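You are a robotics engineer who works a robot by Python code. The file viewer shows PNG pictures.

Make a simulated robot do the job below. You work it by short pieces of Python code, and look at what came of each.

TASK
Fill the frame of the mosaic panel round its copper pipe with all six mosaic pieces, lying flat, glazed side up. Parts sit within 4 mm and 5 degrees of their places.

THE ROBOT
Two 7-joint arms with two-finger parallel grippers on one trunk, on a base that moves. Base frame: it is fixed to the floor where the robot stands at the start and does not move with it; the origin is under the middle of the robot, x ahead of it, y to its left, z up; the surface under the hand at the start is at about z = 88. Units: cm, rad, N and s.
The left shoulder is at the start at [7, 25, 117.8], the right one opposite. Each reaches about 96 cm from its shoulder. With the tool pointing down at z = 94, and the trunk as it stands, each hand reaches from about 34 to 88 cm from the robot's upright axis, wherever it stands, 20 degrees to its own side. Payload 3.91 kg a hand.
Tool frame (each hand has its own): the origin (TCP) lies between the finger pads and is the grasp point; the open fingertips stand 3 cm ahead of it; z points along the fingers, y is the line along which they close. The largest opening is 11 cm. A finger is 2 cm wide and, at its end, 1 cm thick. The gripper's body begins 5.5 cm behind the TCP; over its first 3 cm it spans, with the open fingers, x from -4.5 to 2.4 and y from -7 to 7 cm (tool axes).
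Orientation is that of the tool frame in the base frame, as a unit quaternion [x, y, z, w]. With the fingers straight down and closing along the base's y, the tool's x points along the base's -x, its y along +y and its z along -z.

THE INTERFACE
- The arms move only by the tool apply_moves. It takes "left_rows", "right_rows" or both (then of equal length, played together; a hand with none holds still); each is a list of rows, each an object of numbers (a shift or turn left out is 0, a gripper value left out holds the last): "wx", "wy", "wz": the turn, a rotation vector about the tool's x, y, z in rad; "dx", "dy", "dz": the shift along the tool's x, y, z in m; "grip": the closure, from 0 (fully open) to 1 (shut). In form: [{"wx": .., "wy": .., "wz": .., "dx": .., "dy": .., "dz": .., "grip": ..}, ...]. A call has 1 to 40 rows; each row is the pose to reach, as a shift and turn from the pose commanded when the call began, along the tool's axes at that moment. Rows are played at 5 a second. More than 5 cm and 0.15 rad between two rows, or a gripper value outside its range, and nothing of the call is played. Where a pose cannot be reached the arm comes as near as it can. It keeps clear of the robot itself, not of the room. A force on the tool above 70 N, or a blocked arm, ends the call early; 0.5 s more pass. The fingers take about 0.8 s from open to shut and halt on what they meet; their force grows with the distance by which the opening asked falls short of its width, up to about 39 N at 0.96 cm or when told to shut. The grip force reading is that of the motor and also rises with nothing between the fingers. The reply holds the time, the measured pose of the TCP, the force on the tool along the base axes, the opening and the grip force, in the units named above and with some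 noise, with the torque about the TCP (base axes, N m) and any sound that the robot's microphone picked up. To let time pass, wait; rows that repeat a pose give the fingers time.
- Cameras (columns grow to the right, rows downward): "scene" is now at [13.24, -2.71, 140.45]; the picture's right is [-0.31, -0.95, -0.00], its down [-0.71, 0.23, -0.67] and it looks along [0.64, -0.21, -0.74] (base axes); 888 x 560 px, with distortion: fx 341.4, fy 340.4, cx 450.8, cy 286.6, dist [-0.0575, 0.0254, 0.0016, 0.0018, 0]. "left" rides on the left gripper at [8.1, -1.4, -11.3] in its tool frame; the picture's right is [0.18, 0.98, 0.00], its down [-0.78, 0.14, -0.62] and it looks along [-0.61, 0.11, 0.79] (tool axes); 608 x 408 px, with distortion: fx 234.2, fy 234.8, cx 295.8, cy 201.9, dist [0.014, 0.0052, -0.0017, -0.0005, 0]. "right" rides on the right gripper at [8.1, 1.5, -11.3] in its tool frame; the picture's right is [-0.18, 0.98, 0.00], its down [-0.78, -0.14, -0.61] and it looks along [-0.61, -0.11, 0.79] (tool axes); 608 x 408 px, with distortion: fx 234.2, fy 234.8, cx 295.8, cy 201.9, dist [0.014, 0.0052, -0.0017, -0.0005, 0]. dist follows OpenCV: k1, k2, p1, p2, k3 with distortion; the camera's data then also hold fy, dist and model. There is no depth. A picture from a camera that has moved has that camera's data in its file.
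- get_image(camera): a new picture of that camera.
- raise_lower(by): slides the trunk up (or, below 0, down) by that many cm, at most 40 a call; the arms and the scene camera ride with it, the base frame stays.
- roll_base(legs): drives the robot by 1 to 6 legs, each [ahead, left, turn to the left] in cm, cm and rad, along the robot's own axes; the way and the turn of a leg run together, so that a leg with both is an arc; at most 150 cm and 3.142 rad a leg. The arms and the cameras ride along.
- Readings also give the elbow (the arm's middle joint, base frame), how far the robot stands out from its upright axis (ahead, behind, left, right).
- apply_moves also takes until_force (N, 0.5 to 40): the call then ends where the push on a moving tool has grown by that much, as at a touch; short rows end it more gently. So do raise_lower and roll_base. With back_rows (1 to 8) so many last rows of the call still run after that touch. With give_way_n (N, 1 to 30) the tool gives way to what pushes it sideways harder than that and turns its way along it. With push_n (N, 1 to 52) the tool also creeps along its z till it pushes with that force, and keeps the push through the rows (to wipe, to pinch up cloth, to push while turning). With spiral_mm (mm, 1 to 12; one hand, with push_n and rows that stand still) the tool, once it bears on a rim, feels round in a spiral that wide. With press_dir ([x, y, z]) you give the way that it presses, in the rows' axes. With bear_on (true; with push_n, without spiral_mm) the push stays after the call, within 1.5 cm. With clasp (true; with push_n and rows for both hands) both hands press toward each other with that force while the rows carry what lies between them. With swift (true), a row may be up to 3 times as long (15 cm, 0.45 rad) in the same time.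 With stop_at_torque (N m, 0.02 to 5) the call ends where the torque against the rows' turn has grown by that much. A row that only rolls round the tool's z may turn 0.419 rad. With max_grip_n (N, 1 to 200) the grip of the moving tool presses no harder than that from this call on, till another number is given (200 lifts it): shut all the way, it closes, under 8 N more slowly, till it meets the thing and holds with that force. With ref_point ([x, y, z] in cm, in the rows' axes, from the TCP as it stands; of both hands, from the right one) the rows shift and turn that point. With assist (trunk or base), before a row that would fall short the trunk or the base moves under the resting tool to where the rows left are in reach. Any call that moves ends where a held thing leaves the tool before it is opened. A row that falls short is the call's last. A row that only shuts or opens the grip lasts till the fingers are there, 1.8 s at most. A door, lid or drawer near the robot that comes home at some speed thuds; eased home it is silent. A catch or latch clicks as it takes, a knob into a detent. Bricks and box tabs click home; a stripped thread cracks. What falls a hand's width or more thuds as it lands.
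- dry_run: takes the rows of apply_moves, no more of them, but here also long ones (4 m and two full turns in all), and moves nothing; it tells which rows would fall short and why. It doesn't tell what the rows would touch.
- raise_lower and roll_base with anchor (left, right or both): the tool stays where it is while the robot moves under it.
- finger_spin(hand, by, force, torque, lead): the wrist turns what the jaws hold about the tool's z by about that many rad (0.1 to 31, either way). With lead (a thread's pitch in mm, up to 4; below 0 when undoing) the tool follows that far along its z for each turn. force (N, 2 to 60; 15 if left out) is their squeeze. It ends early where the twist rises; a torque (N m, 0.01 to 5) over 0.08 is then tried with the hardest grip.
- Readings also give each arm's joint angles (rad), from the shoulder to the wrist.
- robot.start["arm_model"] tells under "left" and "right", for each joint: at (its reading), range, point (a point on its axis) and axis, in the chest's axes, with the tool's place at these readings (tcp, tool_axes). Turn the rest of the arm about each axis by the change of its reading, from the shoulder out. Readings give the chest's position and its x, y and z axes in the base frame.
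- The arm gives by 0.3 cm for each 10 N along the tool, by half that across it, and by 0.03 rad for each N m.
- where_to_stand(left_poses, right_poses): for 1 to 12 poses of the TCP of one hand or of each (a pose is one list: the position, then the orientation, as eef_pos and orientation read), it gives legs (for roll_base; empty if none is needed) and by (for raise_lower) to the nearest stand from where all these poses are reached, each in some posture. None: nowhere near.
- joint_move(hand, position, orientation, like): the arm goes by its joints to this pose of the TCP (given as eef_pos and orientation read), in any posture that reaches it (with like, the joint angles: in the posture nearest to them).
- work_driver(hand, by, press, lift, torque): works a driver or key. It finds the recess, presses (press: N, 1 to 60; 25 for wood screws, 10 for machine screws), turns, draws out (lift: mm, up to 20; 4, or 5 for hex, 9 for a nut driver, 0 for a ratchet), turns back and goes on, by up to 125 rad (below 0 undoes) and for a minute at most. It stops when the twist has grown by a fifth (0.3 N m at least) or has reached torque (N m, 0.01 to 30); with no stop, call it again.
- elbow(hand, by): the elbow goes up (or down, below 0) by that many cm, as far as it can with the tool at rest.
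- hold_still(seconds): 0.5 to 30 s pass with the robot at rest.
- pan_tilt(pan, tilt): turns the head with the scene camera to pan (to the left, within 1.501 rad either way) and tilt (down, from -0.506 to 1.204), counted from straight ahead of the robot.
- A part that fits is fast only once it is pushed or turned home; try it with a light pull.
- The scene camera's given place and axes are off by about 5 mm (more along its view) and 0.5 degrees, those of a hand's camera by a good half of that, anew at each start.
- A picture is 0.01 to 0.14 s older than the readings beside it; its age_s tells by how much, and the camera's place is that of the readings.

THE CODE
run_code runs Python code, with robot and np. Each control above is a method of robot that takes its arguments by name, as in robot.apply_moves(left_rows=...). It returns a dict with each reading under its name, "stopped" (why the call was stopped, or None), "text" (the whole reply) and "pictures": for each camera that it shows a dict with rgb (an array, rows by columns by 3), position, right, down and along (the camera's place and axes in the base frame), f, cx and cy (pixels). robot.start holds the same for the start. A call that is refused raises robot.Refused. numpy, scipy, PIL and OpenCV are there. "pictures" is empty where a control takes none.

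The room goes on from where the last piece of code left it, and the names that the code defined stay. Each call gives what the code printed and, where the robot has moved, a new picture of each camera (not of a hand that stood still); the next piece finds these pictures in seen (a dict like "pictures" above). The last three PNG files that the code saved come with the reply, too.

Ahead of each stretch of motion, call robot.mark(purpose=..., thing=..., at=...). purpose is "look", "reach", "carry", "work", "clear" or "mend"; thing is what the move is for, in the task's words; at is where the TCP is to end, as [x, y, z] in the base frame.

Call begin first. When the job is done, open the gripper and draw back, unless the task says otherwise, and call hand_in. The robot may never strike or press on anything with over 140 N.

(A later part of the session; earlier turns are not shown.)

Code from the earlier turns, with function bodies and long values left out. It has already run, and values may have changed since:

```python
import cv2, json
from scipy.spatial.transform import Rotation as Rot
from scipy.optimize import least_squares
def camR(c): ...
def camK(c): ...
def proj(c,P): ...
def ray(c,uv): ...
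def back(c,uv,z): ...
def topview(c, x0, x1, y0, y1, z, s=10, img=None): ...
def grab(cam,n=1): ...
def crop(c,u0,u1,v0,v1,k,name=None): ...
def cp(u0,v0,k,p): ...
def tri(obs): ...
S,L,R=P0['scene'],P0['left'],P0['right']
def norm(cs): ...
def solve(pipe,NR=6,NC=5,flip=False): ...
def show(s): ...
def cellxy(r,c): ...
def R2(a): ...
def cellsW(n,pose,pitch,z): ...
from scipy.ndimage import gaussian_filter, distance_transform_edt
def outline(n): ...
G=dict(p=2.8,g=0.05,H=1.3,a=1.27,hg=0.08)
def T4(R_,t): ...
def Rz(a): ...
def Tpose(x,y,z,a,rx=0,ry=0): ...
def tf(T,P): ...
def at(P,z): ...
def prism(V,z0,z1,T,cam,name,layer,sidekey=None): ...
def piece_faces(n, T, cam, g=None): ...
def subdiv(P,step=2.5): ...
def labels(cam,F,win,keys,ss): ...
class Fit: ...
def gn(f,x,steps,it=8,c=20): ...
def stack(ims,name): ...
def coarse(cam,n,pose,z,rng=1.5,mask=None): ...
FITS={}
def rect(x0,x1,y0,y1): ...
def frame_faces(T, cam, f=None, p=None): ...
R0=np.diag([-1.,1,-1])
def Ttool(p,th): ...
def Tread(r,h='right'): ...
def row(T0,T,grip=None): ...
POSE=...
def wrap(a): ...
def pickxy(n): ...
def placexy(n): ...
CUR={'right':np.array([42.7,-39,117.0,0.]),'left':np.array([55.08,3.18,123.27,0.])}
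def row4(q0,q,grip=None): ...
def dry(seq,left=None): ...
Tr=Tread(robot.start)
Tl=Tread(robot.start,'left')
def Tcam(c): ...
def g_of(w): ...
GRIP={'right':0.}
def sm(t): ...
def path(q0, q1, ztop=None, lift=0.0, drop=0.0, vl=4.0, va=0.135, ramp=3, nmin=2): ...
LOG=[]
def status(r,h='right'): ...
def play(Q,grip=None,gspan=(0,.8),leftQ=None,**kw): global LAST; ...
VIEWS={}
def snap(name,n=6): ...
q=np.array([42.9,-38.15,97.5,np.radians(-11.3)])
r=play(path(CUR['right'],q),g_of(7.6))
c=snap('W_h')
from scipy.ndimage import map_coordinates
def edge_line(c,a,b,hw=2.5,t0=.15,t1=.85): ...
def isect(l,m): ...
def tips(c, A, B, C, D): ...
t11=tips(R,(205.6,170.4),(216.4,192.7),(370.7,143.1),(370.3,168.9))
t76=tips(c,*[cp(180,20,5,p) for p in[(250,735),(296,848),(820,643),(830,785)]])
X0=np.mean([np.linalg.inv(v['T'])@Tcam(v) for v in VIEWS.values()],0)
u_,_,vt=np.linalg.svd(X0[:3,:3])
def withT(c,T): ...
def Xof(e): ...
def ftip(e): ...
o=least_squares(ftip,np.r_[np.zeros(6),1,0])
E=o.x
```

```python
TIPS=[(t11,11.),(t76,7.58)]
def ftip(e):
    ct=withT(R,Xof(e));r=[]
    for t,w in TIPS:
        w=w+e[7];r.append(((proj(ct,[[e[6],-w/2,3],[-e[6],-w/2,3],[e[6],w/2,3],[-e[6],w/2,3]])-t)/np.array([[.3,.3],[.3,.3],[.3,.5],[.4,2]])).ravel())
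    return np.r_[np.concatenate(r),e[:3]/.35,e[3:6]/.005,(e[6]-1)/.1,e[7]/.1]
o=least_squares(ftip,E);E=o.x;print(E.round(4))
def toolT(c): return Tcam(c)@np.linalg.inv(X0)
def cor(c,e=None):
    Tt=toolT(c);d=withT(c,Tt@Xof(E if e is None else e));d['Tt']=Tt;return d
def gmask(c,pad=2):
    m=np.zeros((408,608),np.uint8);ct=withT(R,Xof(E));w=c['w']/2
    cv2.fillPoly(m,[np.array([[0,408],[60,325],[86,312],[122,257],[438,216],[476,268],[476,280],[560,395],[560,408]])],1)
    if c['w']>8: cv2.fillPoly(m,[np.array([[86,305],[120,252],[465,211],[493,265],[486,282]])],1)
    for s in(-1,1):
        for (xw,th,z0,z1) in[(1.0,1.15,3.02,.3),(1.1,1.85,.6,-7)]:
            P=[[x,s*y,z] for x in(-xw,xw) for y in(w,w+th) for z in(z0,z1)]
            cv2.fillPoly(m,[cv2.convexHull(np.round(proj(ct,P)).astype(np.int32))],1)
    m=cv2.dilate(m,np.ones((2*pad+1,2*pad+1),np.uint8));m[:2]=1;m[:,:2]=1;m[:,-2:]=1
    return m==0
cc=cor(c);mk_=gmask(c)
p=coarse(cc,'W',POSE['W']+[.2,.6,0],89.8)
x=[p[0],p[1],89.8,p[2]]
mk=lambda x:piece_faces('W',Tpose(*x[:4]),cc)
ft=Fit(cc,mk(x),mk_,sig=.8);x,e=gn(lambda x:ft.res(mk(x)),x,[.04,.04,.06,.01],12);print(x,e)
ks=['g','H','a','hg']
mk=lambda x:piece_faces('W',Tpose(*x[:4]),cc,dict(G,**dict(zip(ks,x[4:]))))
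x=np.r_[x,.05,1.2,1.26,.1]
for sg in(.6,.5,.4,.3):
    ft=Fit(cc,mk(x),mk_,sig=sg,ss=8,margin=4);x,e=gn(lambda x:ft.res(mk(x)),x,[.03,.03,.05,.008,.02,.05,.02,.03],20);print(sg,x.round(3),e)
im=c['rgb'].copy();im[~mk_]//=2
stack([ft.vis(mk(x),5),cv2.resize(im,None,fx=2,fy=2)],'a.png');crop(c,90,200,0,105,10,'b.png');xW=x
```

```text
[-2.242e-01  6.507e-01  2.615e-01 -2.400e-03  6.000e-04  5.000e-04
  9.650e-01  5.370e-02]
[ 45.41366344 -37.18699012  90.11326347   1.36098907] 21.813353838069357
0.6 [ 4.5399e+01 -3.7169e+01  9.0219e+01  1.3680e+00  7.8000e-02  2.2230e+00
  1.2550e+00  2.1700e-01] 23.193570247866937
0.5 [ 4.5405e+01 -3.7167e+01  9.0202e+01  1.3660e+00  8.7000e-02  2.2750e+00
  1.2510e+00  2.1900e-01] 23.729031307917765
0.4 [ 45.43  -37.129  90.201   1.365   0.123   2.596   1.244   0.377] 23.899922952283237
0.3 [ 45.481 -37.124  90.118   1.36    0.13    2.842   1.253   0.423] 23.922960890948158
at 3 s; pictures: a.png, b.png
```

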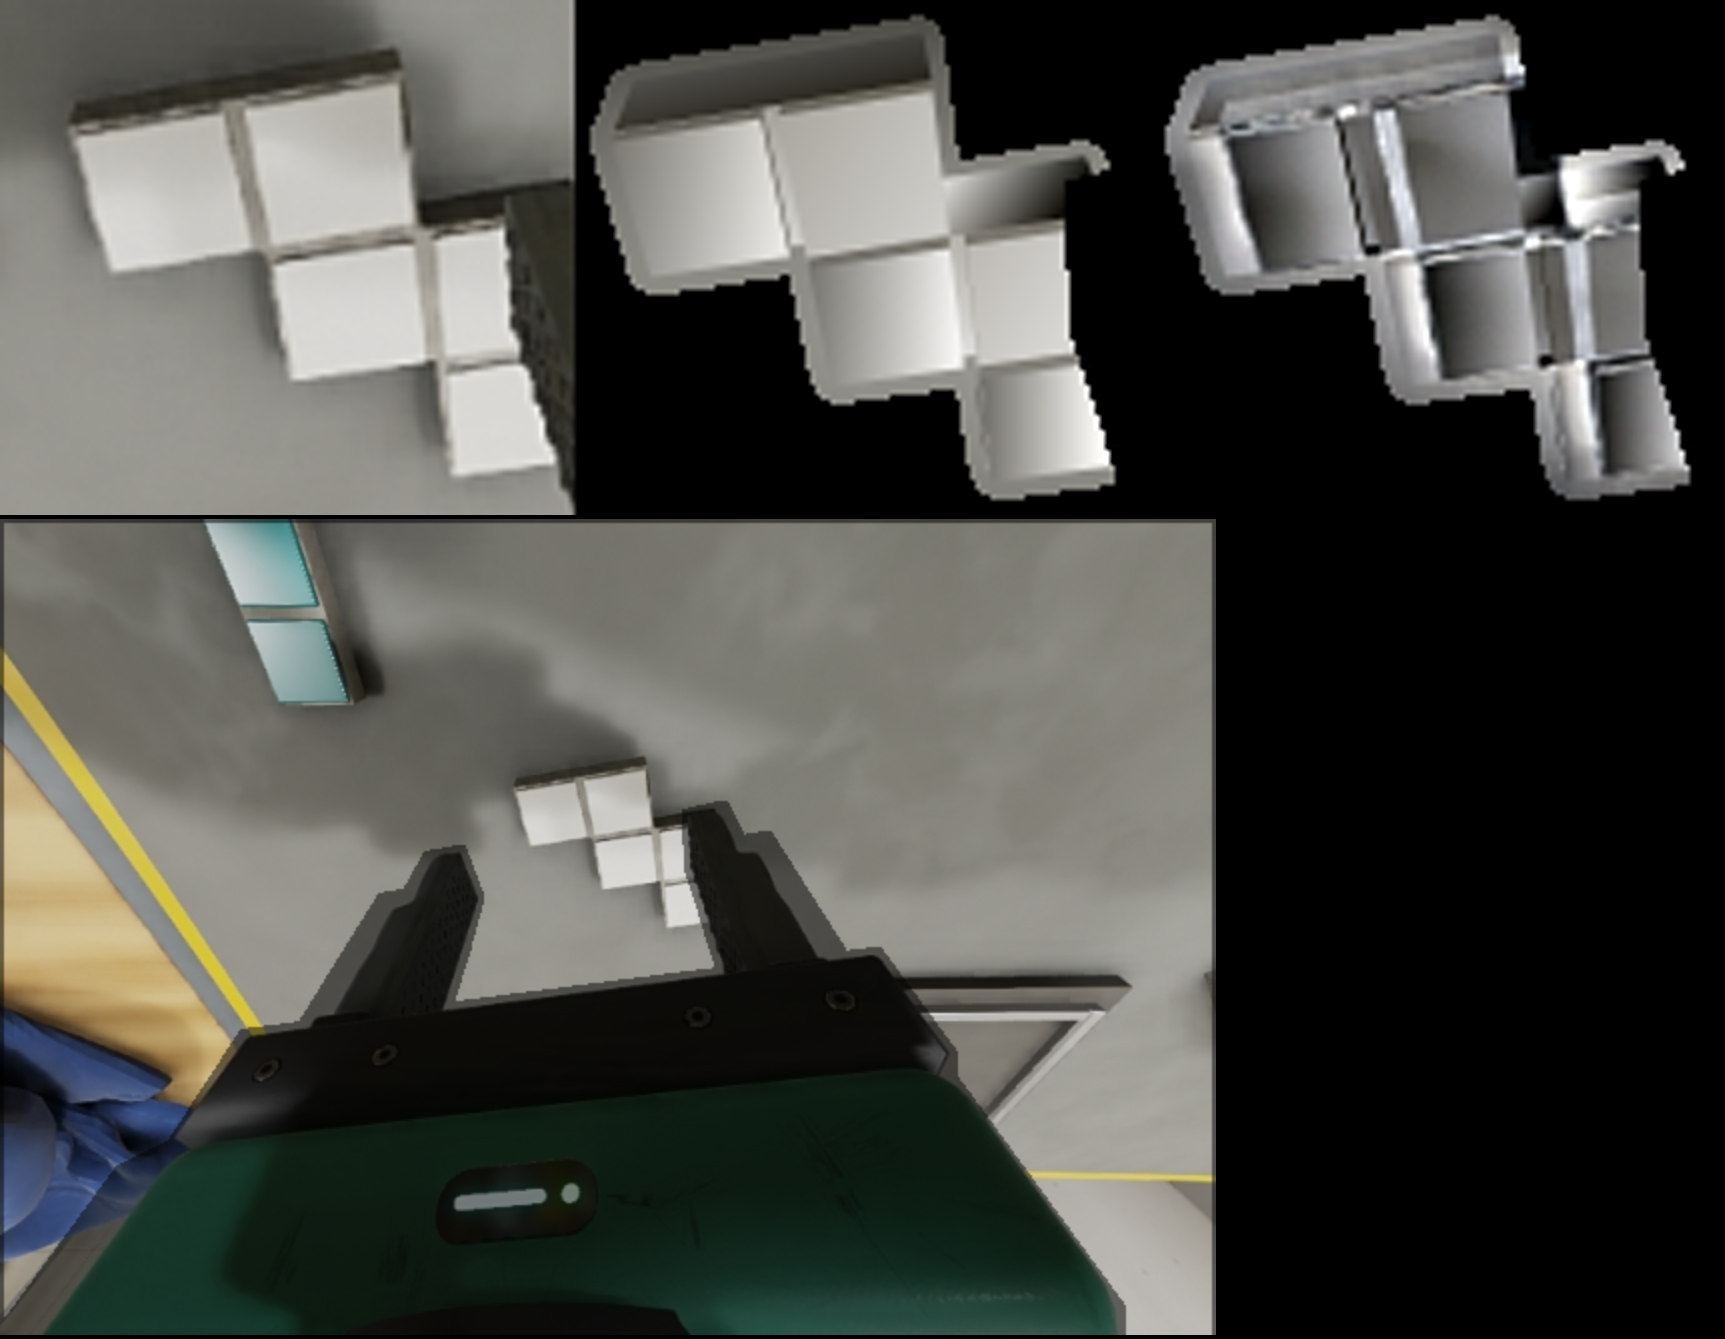

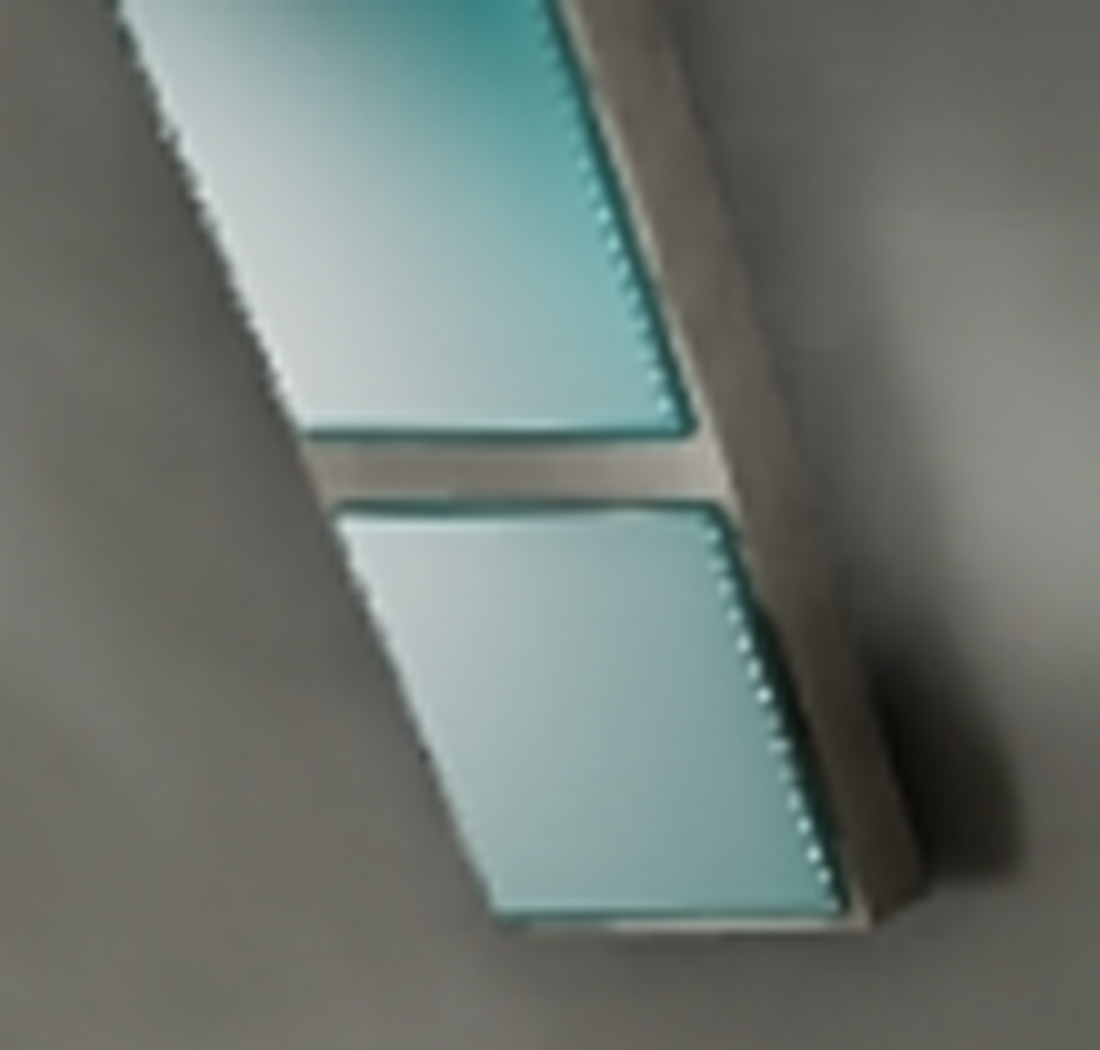

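```python
np.set_printoptions(suppress=True,linewidth=160)
G.update(H=1.2,a=1.25,hg=.1,g=.07)
def fitpiece(cam,n,x,mask,geo=False,sigs=(2.5,1.2,.5),free=(0,1,2,3),Tp=None):
    ks=['g','H','a','hg'];x=np.r_[x,np.zeros(6-len(x)),[G[k] for k in ks]];st=np.array([.03,.03,.05,.008,.01,.01,.02,.05,.02,.03])
    Tp=np.eye(4) if Tp is None else Tp
    mk=lambda x:piece_faces(n,Tp@Tpose(*x[:6]),cam,dict(G,**dict(zip(ks,x[6:]))))
    for sg in sigs:
        fr=[i for i in free if sg<2 or i in(0,1,3)]+([6,7,8,9] if geo and sg<1 else [])
        ft=Fit(cam,mk(x),mask,sig=sg,ss=8 if sg<1 else 4,margin=4 if sg<1 else 8,band=4 if sg<1 else None)
        def f(y):
            z=x.copy();z[fr]=y;return ft.res(mk(z))
        x[fr],e=gn(f,x[fr],st[fr]*max(1,sg*1.5),15)
    return x,e,ft.vis(mk(x),4)
x,e,v1=fitpiece(cc,'W',[45.4,-36.6,90.1,1.37],mk_,True);print(x.round(3),e);xW=x
x,e,v2=fitpiece(cc,'V',[31.4,-42.7,90.1,2.81],mk_,True);print(x.round(3),e)
Rc=cor(R);mR=gmask(R);vs=[v1,v2]
for n,x0 in[('W',[45.4,-36.6,90.1,1.37]),('L',[69.0,-5.8,90,.405]),('T',[55.1,5.3,90,-2.865]),('U',[70.8,12.5,90,2.55]),('Y',[64.2,-58,90,1.83])]:
    x,e,v=fitpiece(Rc,n,x0,mR,True);print(n,x.round(3),e);vs.append(v);FITS['Rc',n]=x
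stack(vs,'a.png')
```

```text
[ 45.498 -36.401  90.322   1.371   0.      0.      0.05    1.244   1.237   0.151] 9.056312283210081
[ 31.296 -42.137  90.273   2.794   0.      0.      0.123   1.489   1.223   0.269] 16.808054857787123
W [ 45.322 -36.457  90.319   1.369   0.      0.      0.039   0.886   1.249   0.071] 7.161112968038912
L [69.024 -5.737 89.952  0.402  0.     0.     0.052  1.164  1.209  0.116] 7.425394244325329
T [55.057  5.416 90.046 -2.869  0.     0.     0.078  1.272  1.219  0.196] 9.352169405204696
U [71.174 12.932 89.641  2.539  0.     0.     0.043  1.193  1.235  0.114] 10.313140081514137
Y [ 64.052 -57.918  89.936   1.823   0.      0.      0.073   1.3     1.189   0.149] 8.518967486918115
at 3 s; pictures: none, as the robot has not moved
```

View /workdir/runs/start0/a.png

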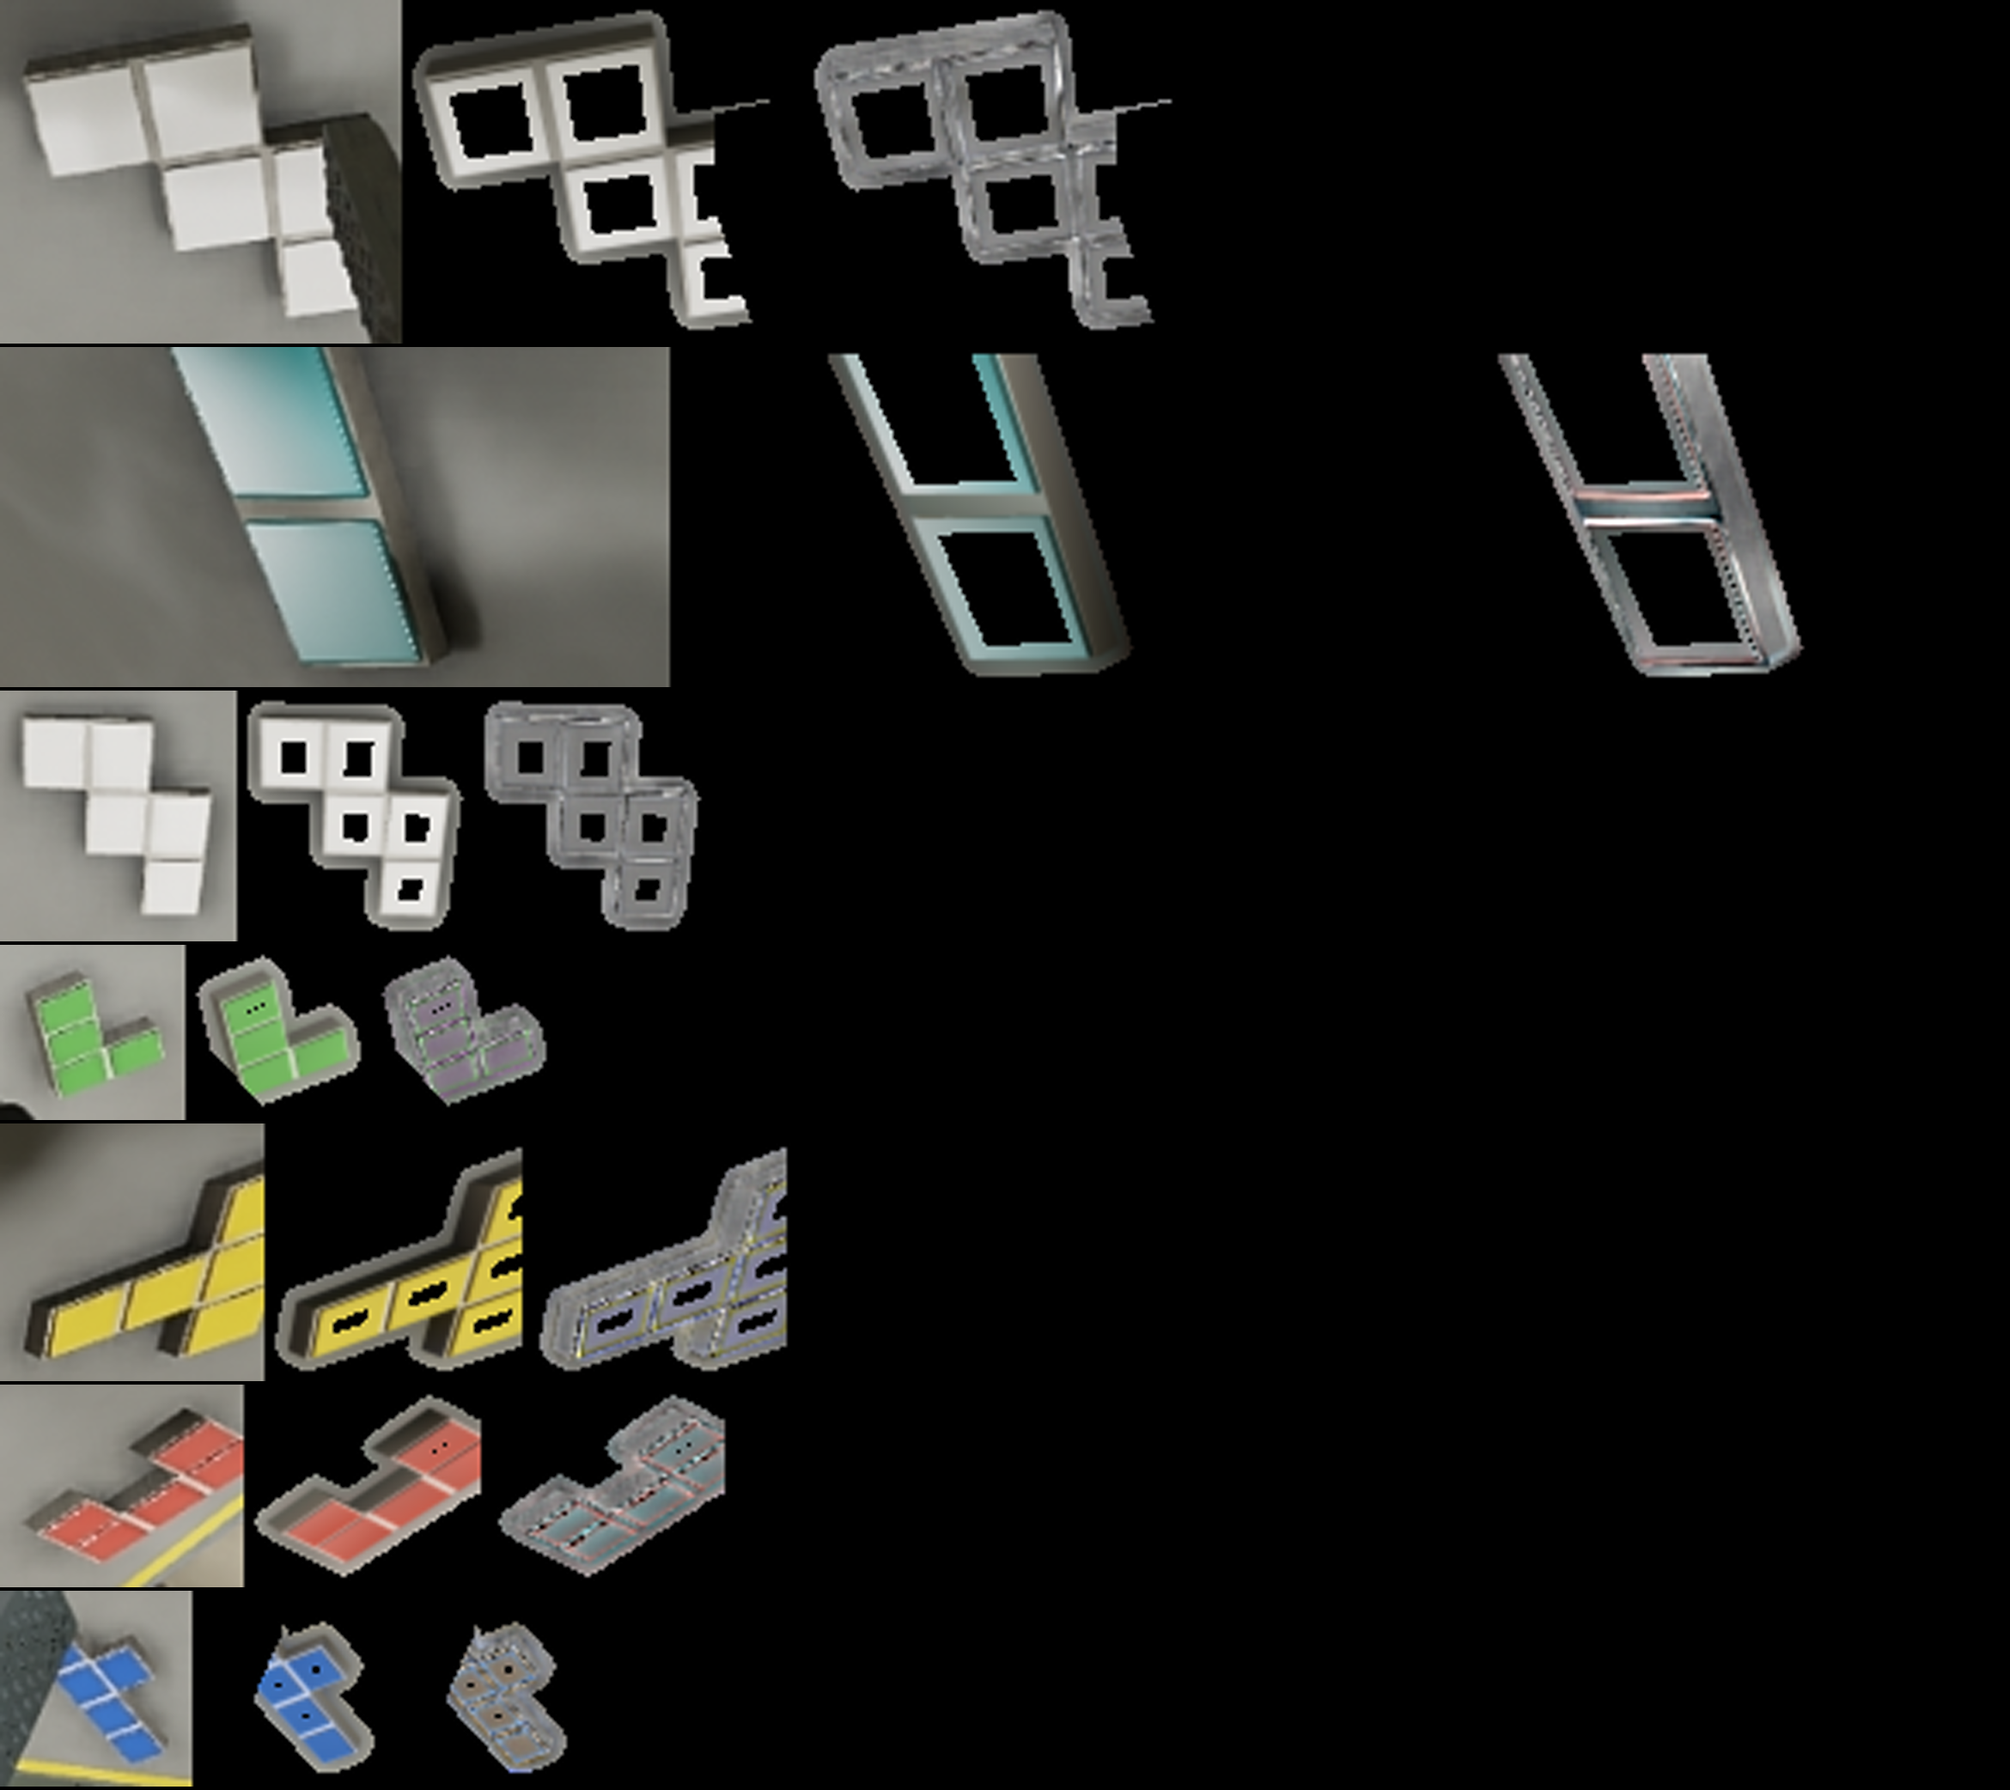

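```python
G.update(H=1.22,a=1.24,hg=.14,g=.05)
def Tq(q):
    return T4(Rot.from_rotvec([q[4],q[5],0]).as_matrix()@Rz(q[3])@R0,q[:3])
def qT(T,near):
    M=T[:3,:3]@R0.T;z=M[:,2];rv=np.cross([0,0,1],z);rv*=np.arcsin(np.linalg.norm(rv))/(np.linalg.norm(rv)+1e-12)
    M2=Rot.from_rotvec(-rv).as_matrix()@M;th=np.arctan2(M2[1,0],M2[0,0])
    return np.r_[T[:3,3],near+wrap(th-near),rv[:2]]
for h in CUR: CUR[h]=np.r_[CUR[h][:4],0,0]
def row4(q0,q,grip=None):
    D=np.linalg.inv(Tq(q0))@Tq(q);w=Rot.from_matrix(D[:3,:3]).as_rotvec();a=np.linalg.norm(w)
    if abs(w[2]+(q[3]-q0[3]))>3: w=w*(a-2*np.pi)/a
    r=dict(dx=D[0,3]/100,dy=D[1,3]/100,dz=D[2,3]/100,wx=w[0],wy=w[1],wz=w[2])
    if grip is not None:r['grip']=grip
    return {k:float(v) for k,v in r.items()}
from scipy.ndimage import gaussian_filter1d
EZ=np.array([0,0,1.,0,0,0])
def path(q0,q1,via=(),vl=4.0,va=0.135,ramp=3,nmin=2,zk=1.6):
    W=np.array([q0,*via,q1],float)
    d=np.diff(W,axis=0);seg=np.maximum(np.sqrt(d[:,0]**2+d[:,1]**2+(zk*d[:,2])**2)/vl,abs(d[:,3])/va)+1e-9
    s=np.r_[0,np.cumsum(seg)];Ls=s[-1];u=np.linspace(0,Ls,800)
    D=np.array([np.interp(u,s,W[:,i]) for i in range(6)]).T
    if len(W)>2:
        E_=np.vstack([2*D[0]-D[:0:-1],D,2*D[-1]-D[-2::-1]]);D=gaussian_filter1d(E_,min(0.45/Ls,.08)*800,axis=0)[799:1599]
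    n=max(nmin,int(np.ceil(Ls+ramp)));t=(np.arange(n)+.5)
    v=np.minimum(1,np.minimum(t,n-t)/ramp);ss=np.cumsum(v)/v.sum()*Ls
    Q=np.array([np.interp(ss,u,D[:,i]) for i in range(6)]).T;Q[-1]=W[-1]
    return Q
def snap(name,n=6):
    c=grab('right',n);c['cmd']=CUR['right'].copy();c['T']=Tread(LAST);c['w']=LAST['right_gripper_width'];c['j']=LAST['right_joint angles'];VIEWS[name]=c
    c['q']=qT(toolT(c),c['cmd'][3]);print(name,'actual',c['q'].round(3),'err',(c['q']-c['cmd']).round(3));return c
c=snap('W_h');err=c['q']-c['cmd']
POSE['W']=xW[[0,1,3]];a,ta=pickxy('W');tgt=np.array([*a,92.5,ta,0,0]);print(tgt)
robot.mark(purpose='reach',thing='white mosaic piece',at=[float(v) for v in tgt[:3]])
r=play(path(CUR['right'],tgt-err),until_force=6)
c=snap('W_g0');cc=cor(c)
x,e,v1=fitpiece(cc,'W',xW[:4],gmask(c),True);print(x.round(3),e);stack([v1],'a.png')
POSE['W']=x[[0,1,3]];print(pickxy('W'))
```

```text
W_h actual [ 42.691 -38.05   97.656  -0.19    0.      0.004] err [-0.209  0.1    0.156  0.007  0.     0.004]
[ 43.13412534 -37.92311162  92.5         -0.1993222    0.           0.        ]
t 6.2 stop None | pos [43.28, -37.89, 92.26] err [-0.06  0.13 -0.08] [-0.0044 -0.0036  0.006 ] | F [-0.5, -0.3, -0.3] M [-0.01, -0.04, 0.0] w 7.57 gf 0.2
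W_g0 actual [ 43.065 -37.86   92.406  -0.199  -0.001  -0.002] err [-0.278  0.163  0.062  0.007 -0.001  0.002]
[ 45.353 -36.217  90.427   1.369   0.      0.      0.102   1.324   1.213   0.227] 19.39511828009575
(array([ 42.98587353, -37.73435339]), np.float64(-0.20138511038204898))
at 6 s; pictures: scene, right, a.png
```

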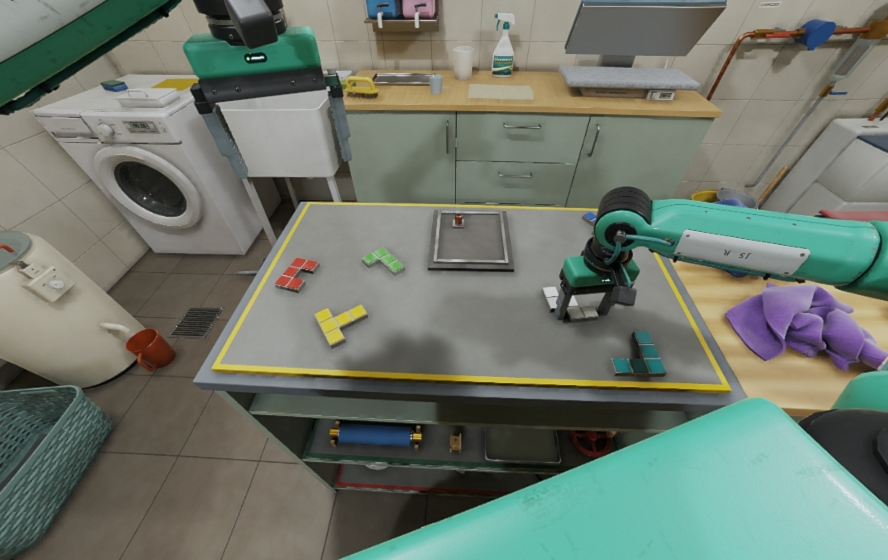

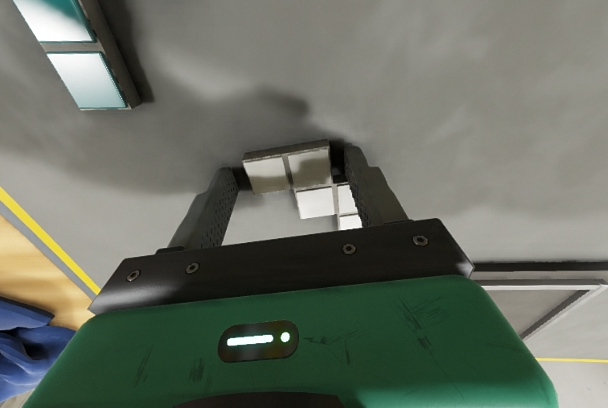

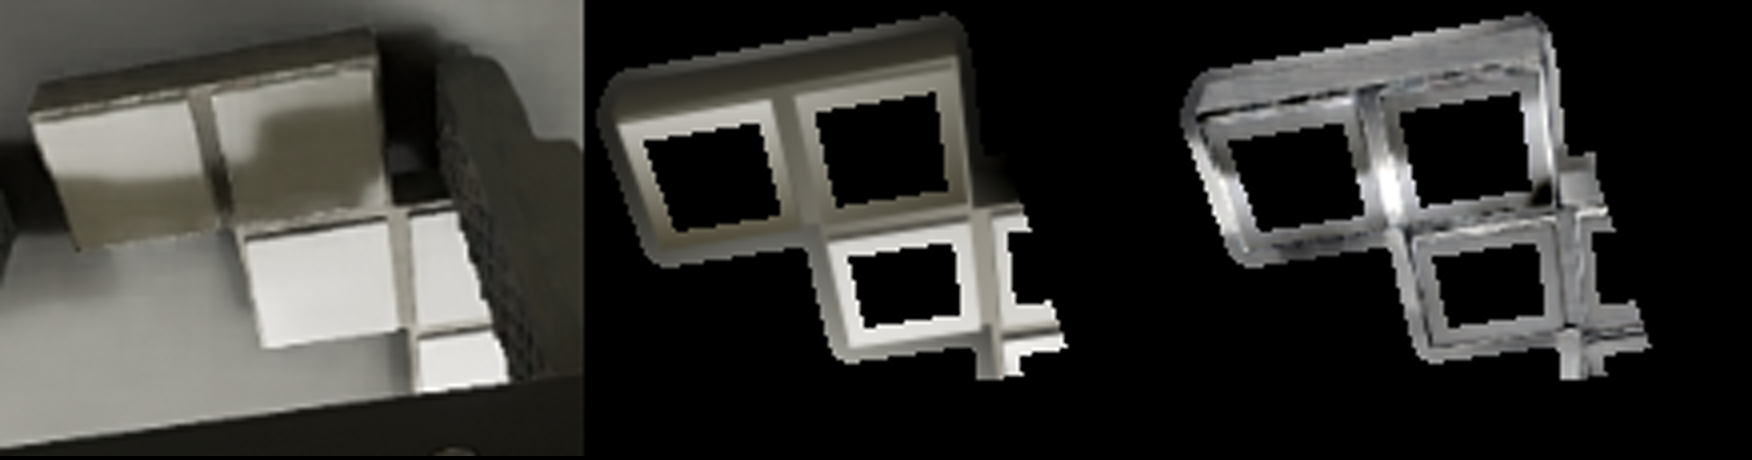

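```python
def lc():
    for k in('left','scene'):
        a=robot.get_image(camera=k)['pictures'][k];print(k,a['position'],a['along'],a['right'])
lc()
r=play([CUR['right']],1.0,gspan=(0,1))
lc()
c=snap('W_g1');cc=cor(c)
x,e,v1=fitpiece(cc,'W',xW[:4],gmask(c),False);print(x.round(3),e);stack([v1,crop(c,200,400,110,250,6)],'a.png')
```

```text
left [ 47.11   1.75 134.48] [ 0.605   0.1101 -0.7885] [-0.1777  0.984   0.001 ]
scene [ 13.23  -2.71 140.44] [ 0.6366 -0.2072 -0.7428] [-0.3098 -0.9508 -0.0002]
t 7.1 stop None | pos [43.33, -37.91, 92.25] err [-0.01  0.11 -0.09] [0. 0. 0.] | F [0.5, 0.4, 0.8] M [-0.06, -0.03, 0.03] w 5.44 gf 38.4
left [ 47.11   1.76 134.48] [ 0.605   0.1101 -0.7885] [-0.1778  0.984   0.0009]
scene [ 13.23  -2.69 140.44] [ 0.6366 -0.2073 -0.7428] [-0.3097 -0.9508 -0.0001]
W_g1 actual [ 43.14  -37.877  92.391  -0.207   0.001   0.002] err [-0.203  0.145  0.047 -0.001  0.001  0.006]
[ 45.429 -36.374  90.333   1.374   0.      0.      0.05    1.22    1.24    0.14 ] 15.981768326516065
at 7 s; pictures: scene, right, a.png
```

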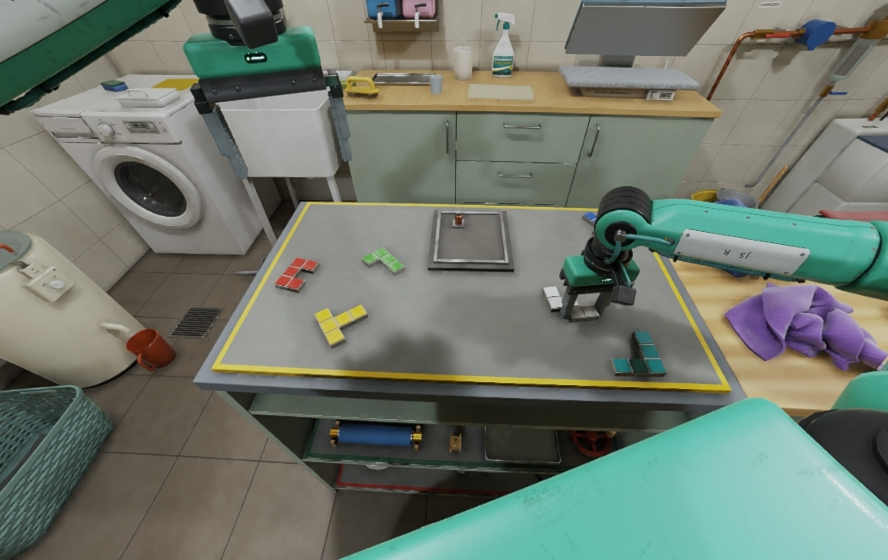

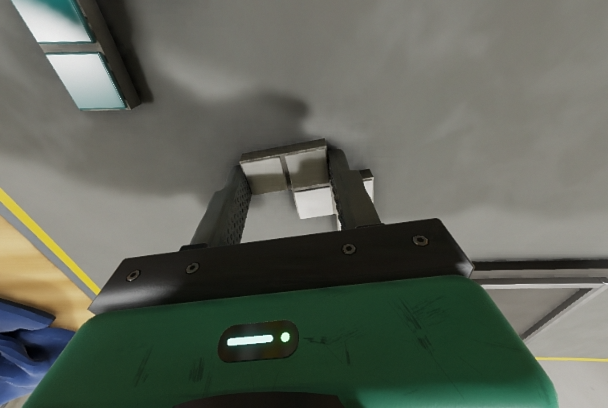

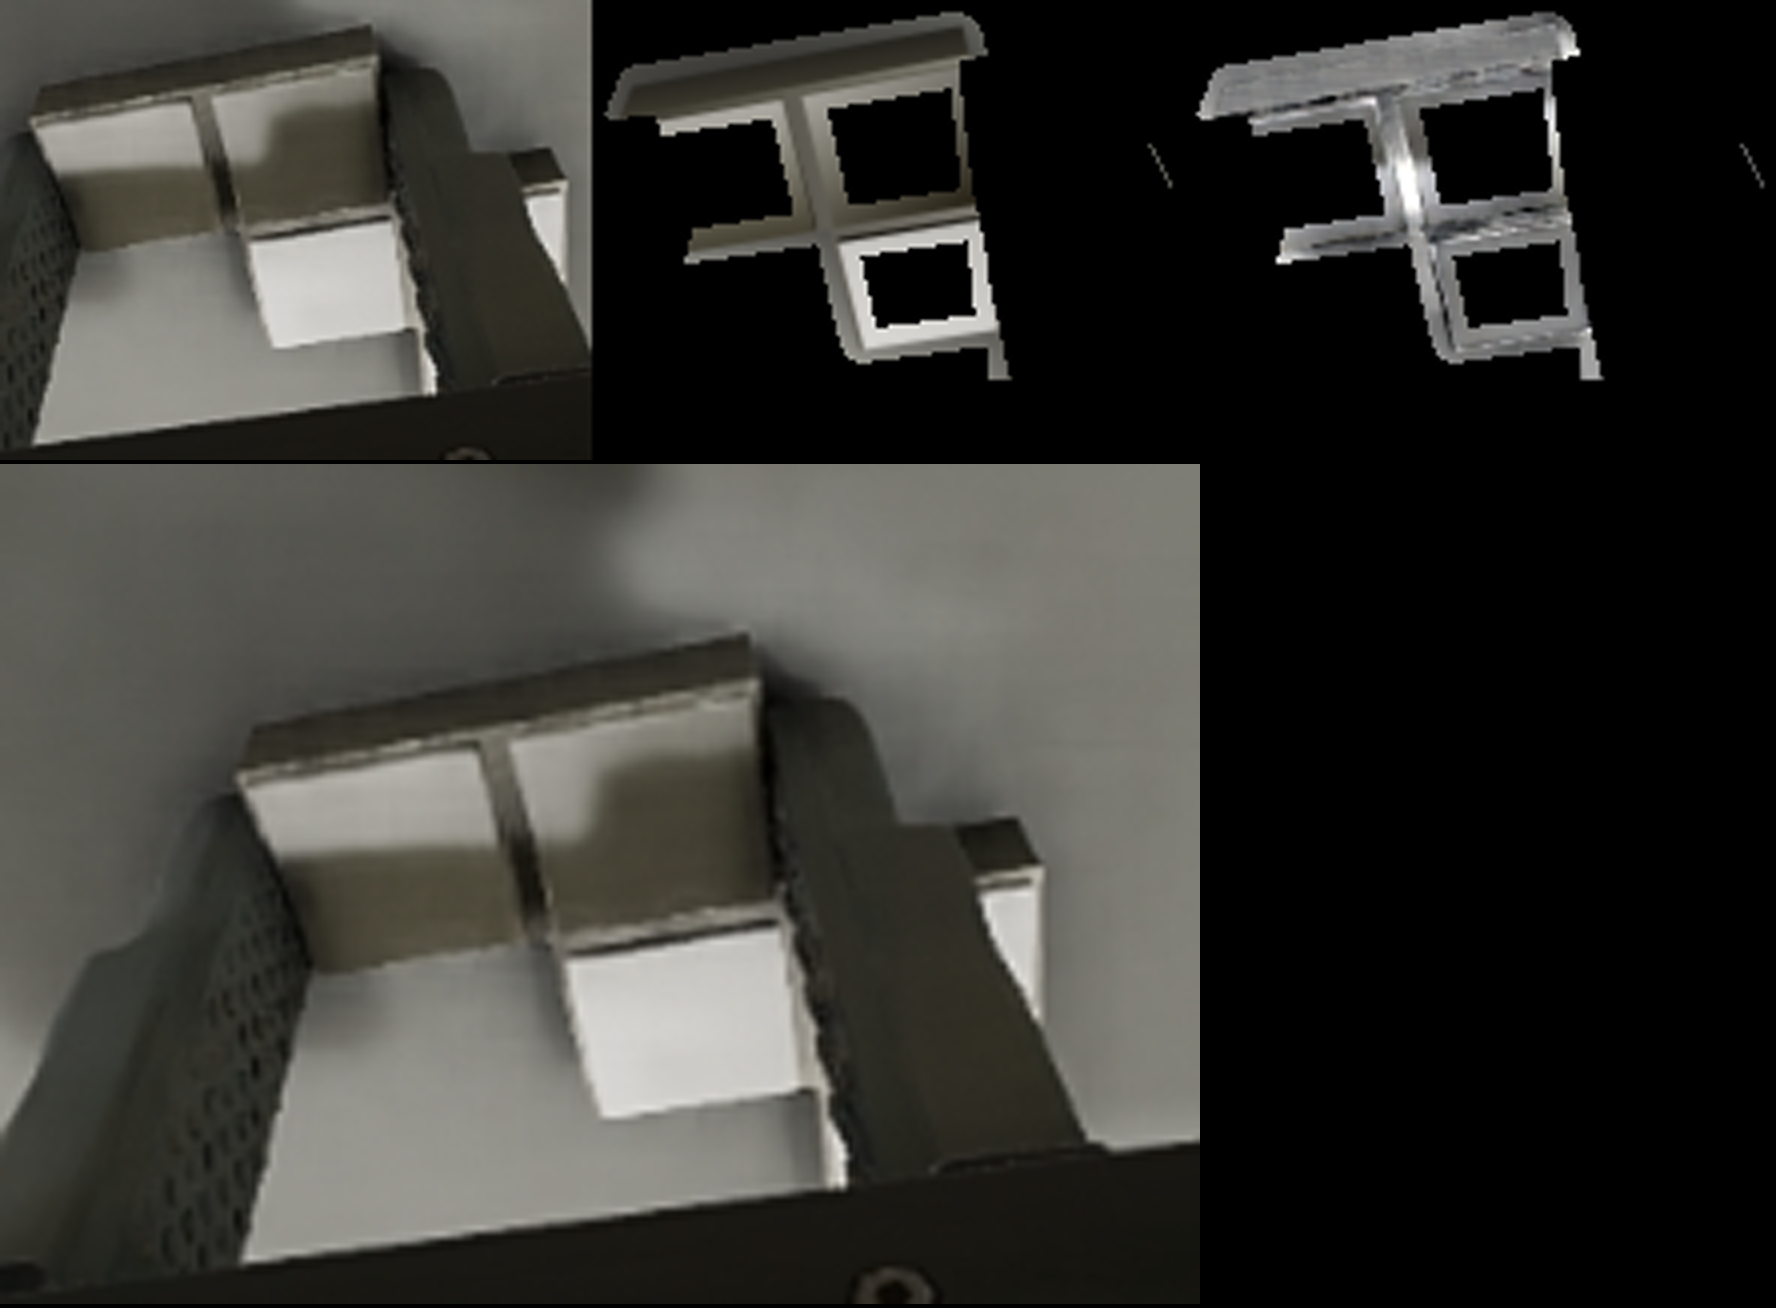

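```python
PANEL=np.array([70.0,-25.8,-.35])
b,tb=placexy('W');tgt=np.array([*b,97.3,tb,0,0]);q0=CUR['right']
robot.mark(purpose='carry',thing='white mosaic piece',at=[float(b[0]),float(b[1]),93.2])
v1=q0+EZ*3;v2=q0+(tgt-q0)*.3;v2[2]=98.5
r=play(path(q0,tgt-np.array([-.15,.1,0,0,0,0.002]),[v1,v2]))
c=snap('W_p0');crop(c,100,560,0,290,4,'a.png');
```

```text
t 10.9 stop None | pos [69.06, -19.76, 97.28] err [-0.3   0.13 -0.02] [ 0.0028 -0.0005  0.0002] | F [0.0, 0.9, -1.2] M [0.01, 0.02, 0.0] w 5.44 gf 39.0
W_p0 actual [ 69.131 -19.864  97.35   -1.92    0.003  -0.   ] err [-0.232  0.026  0.05   0.001  0.003  0.002]
at 11 s; pictures: scene, right, a.png
```

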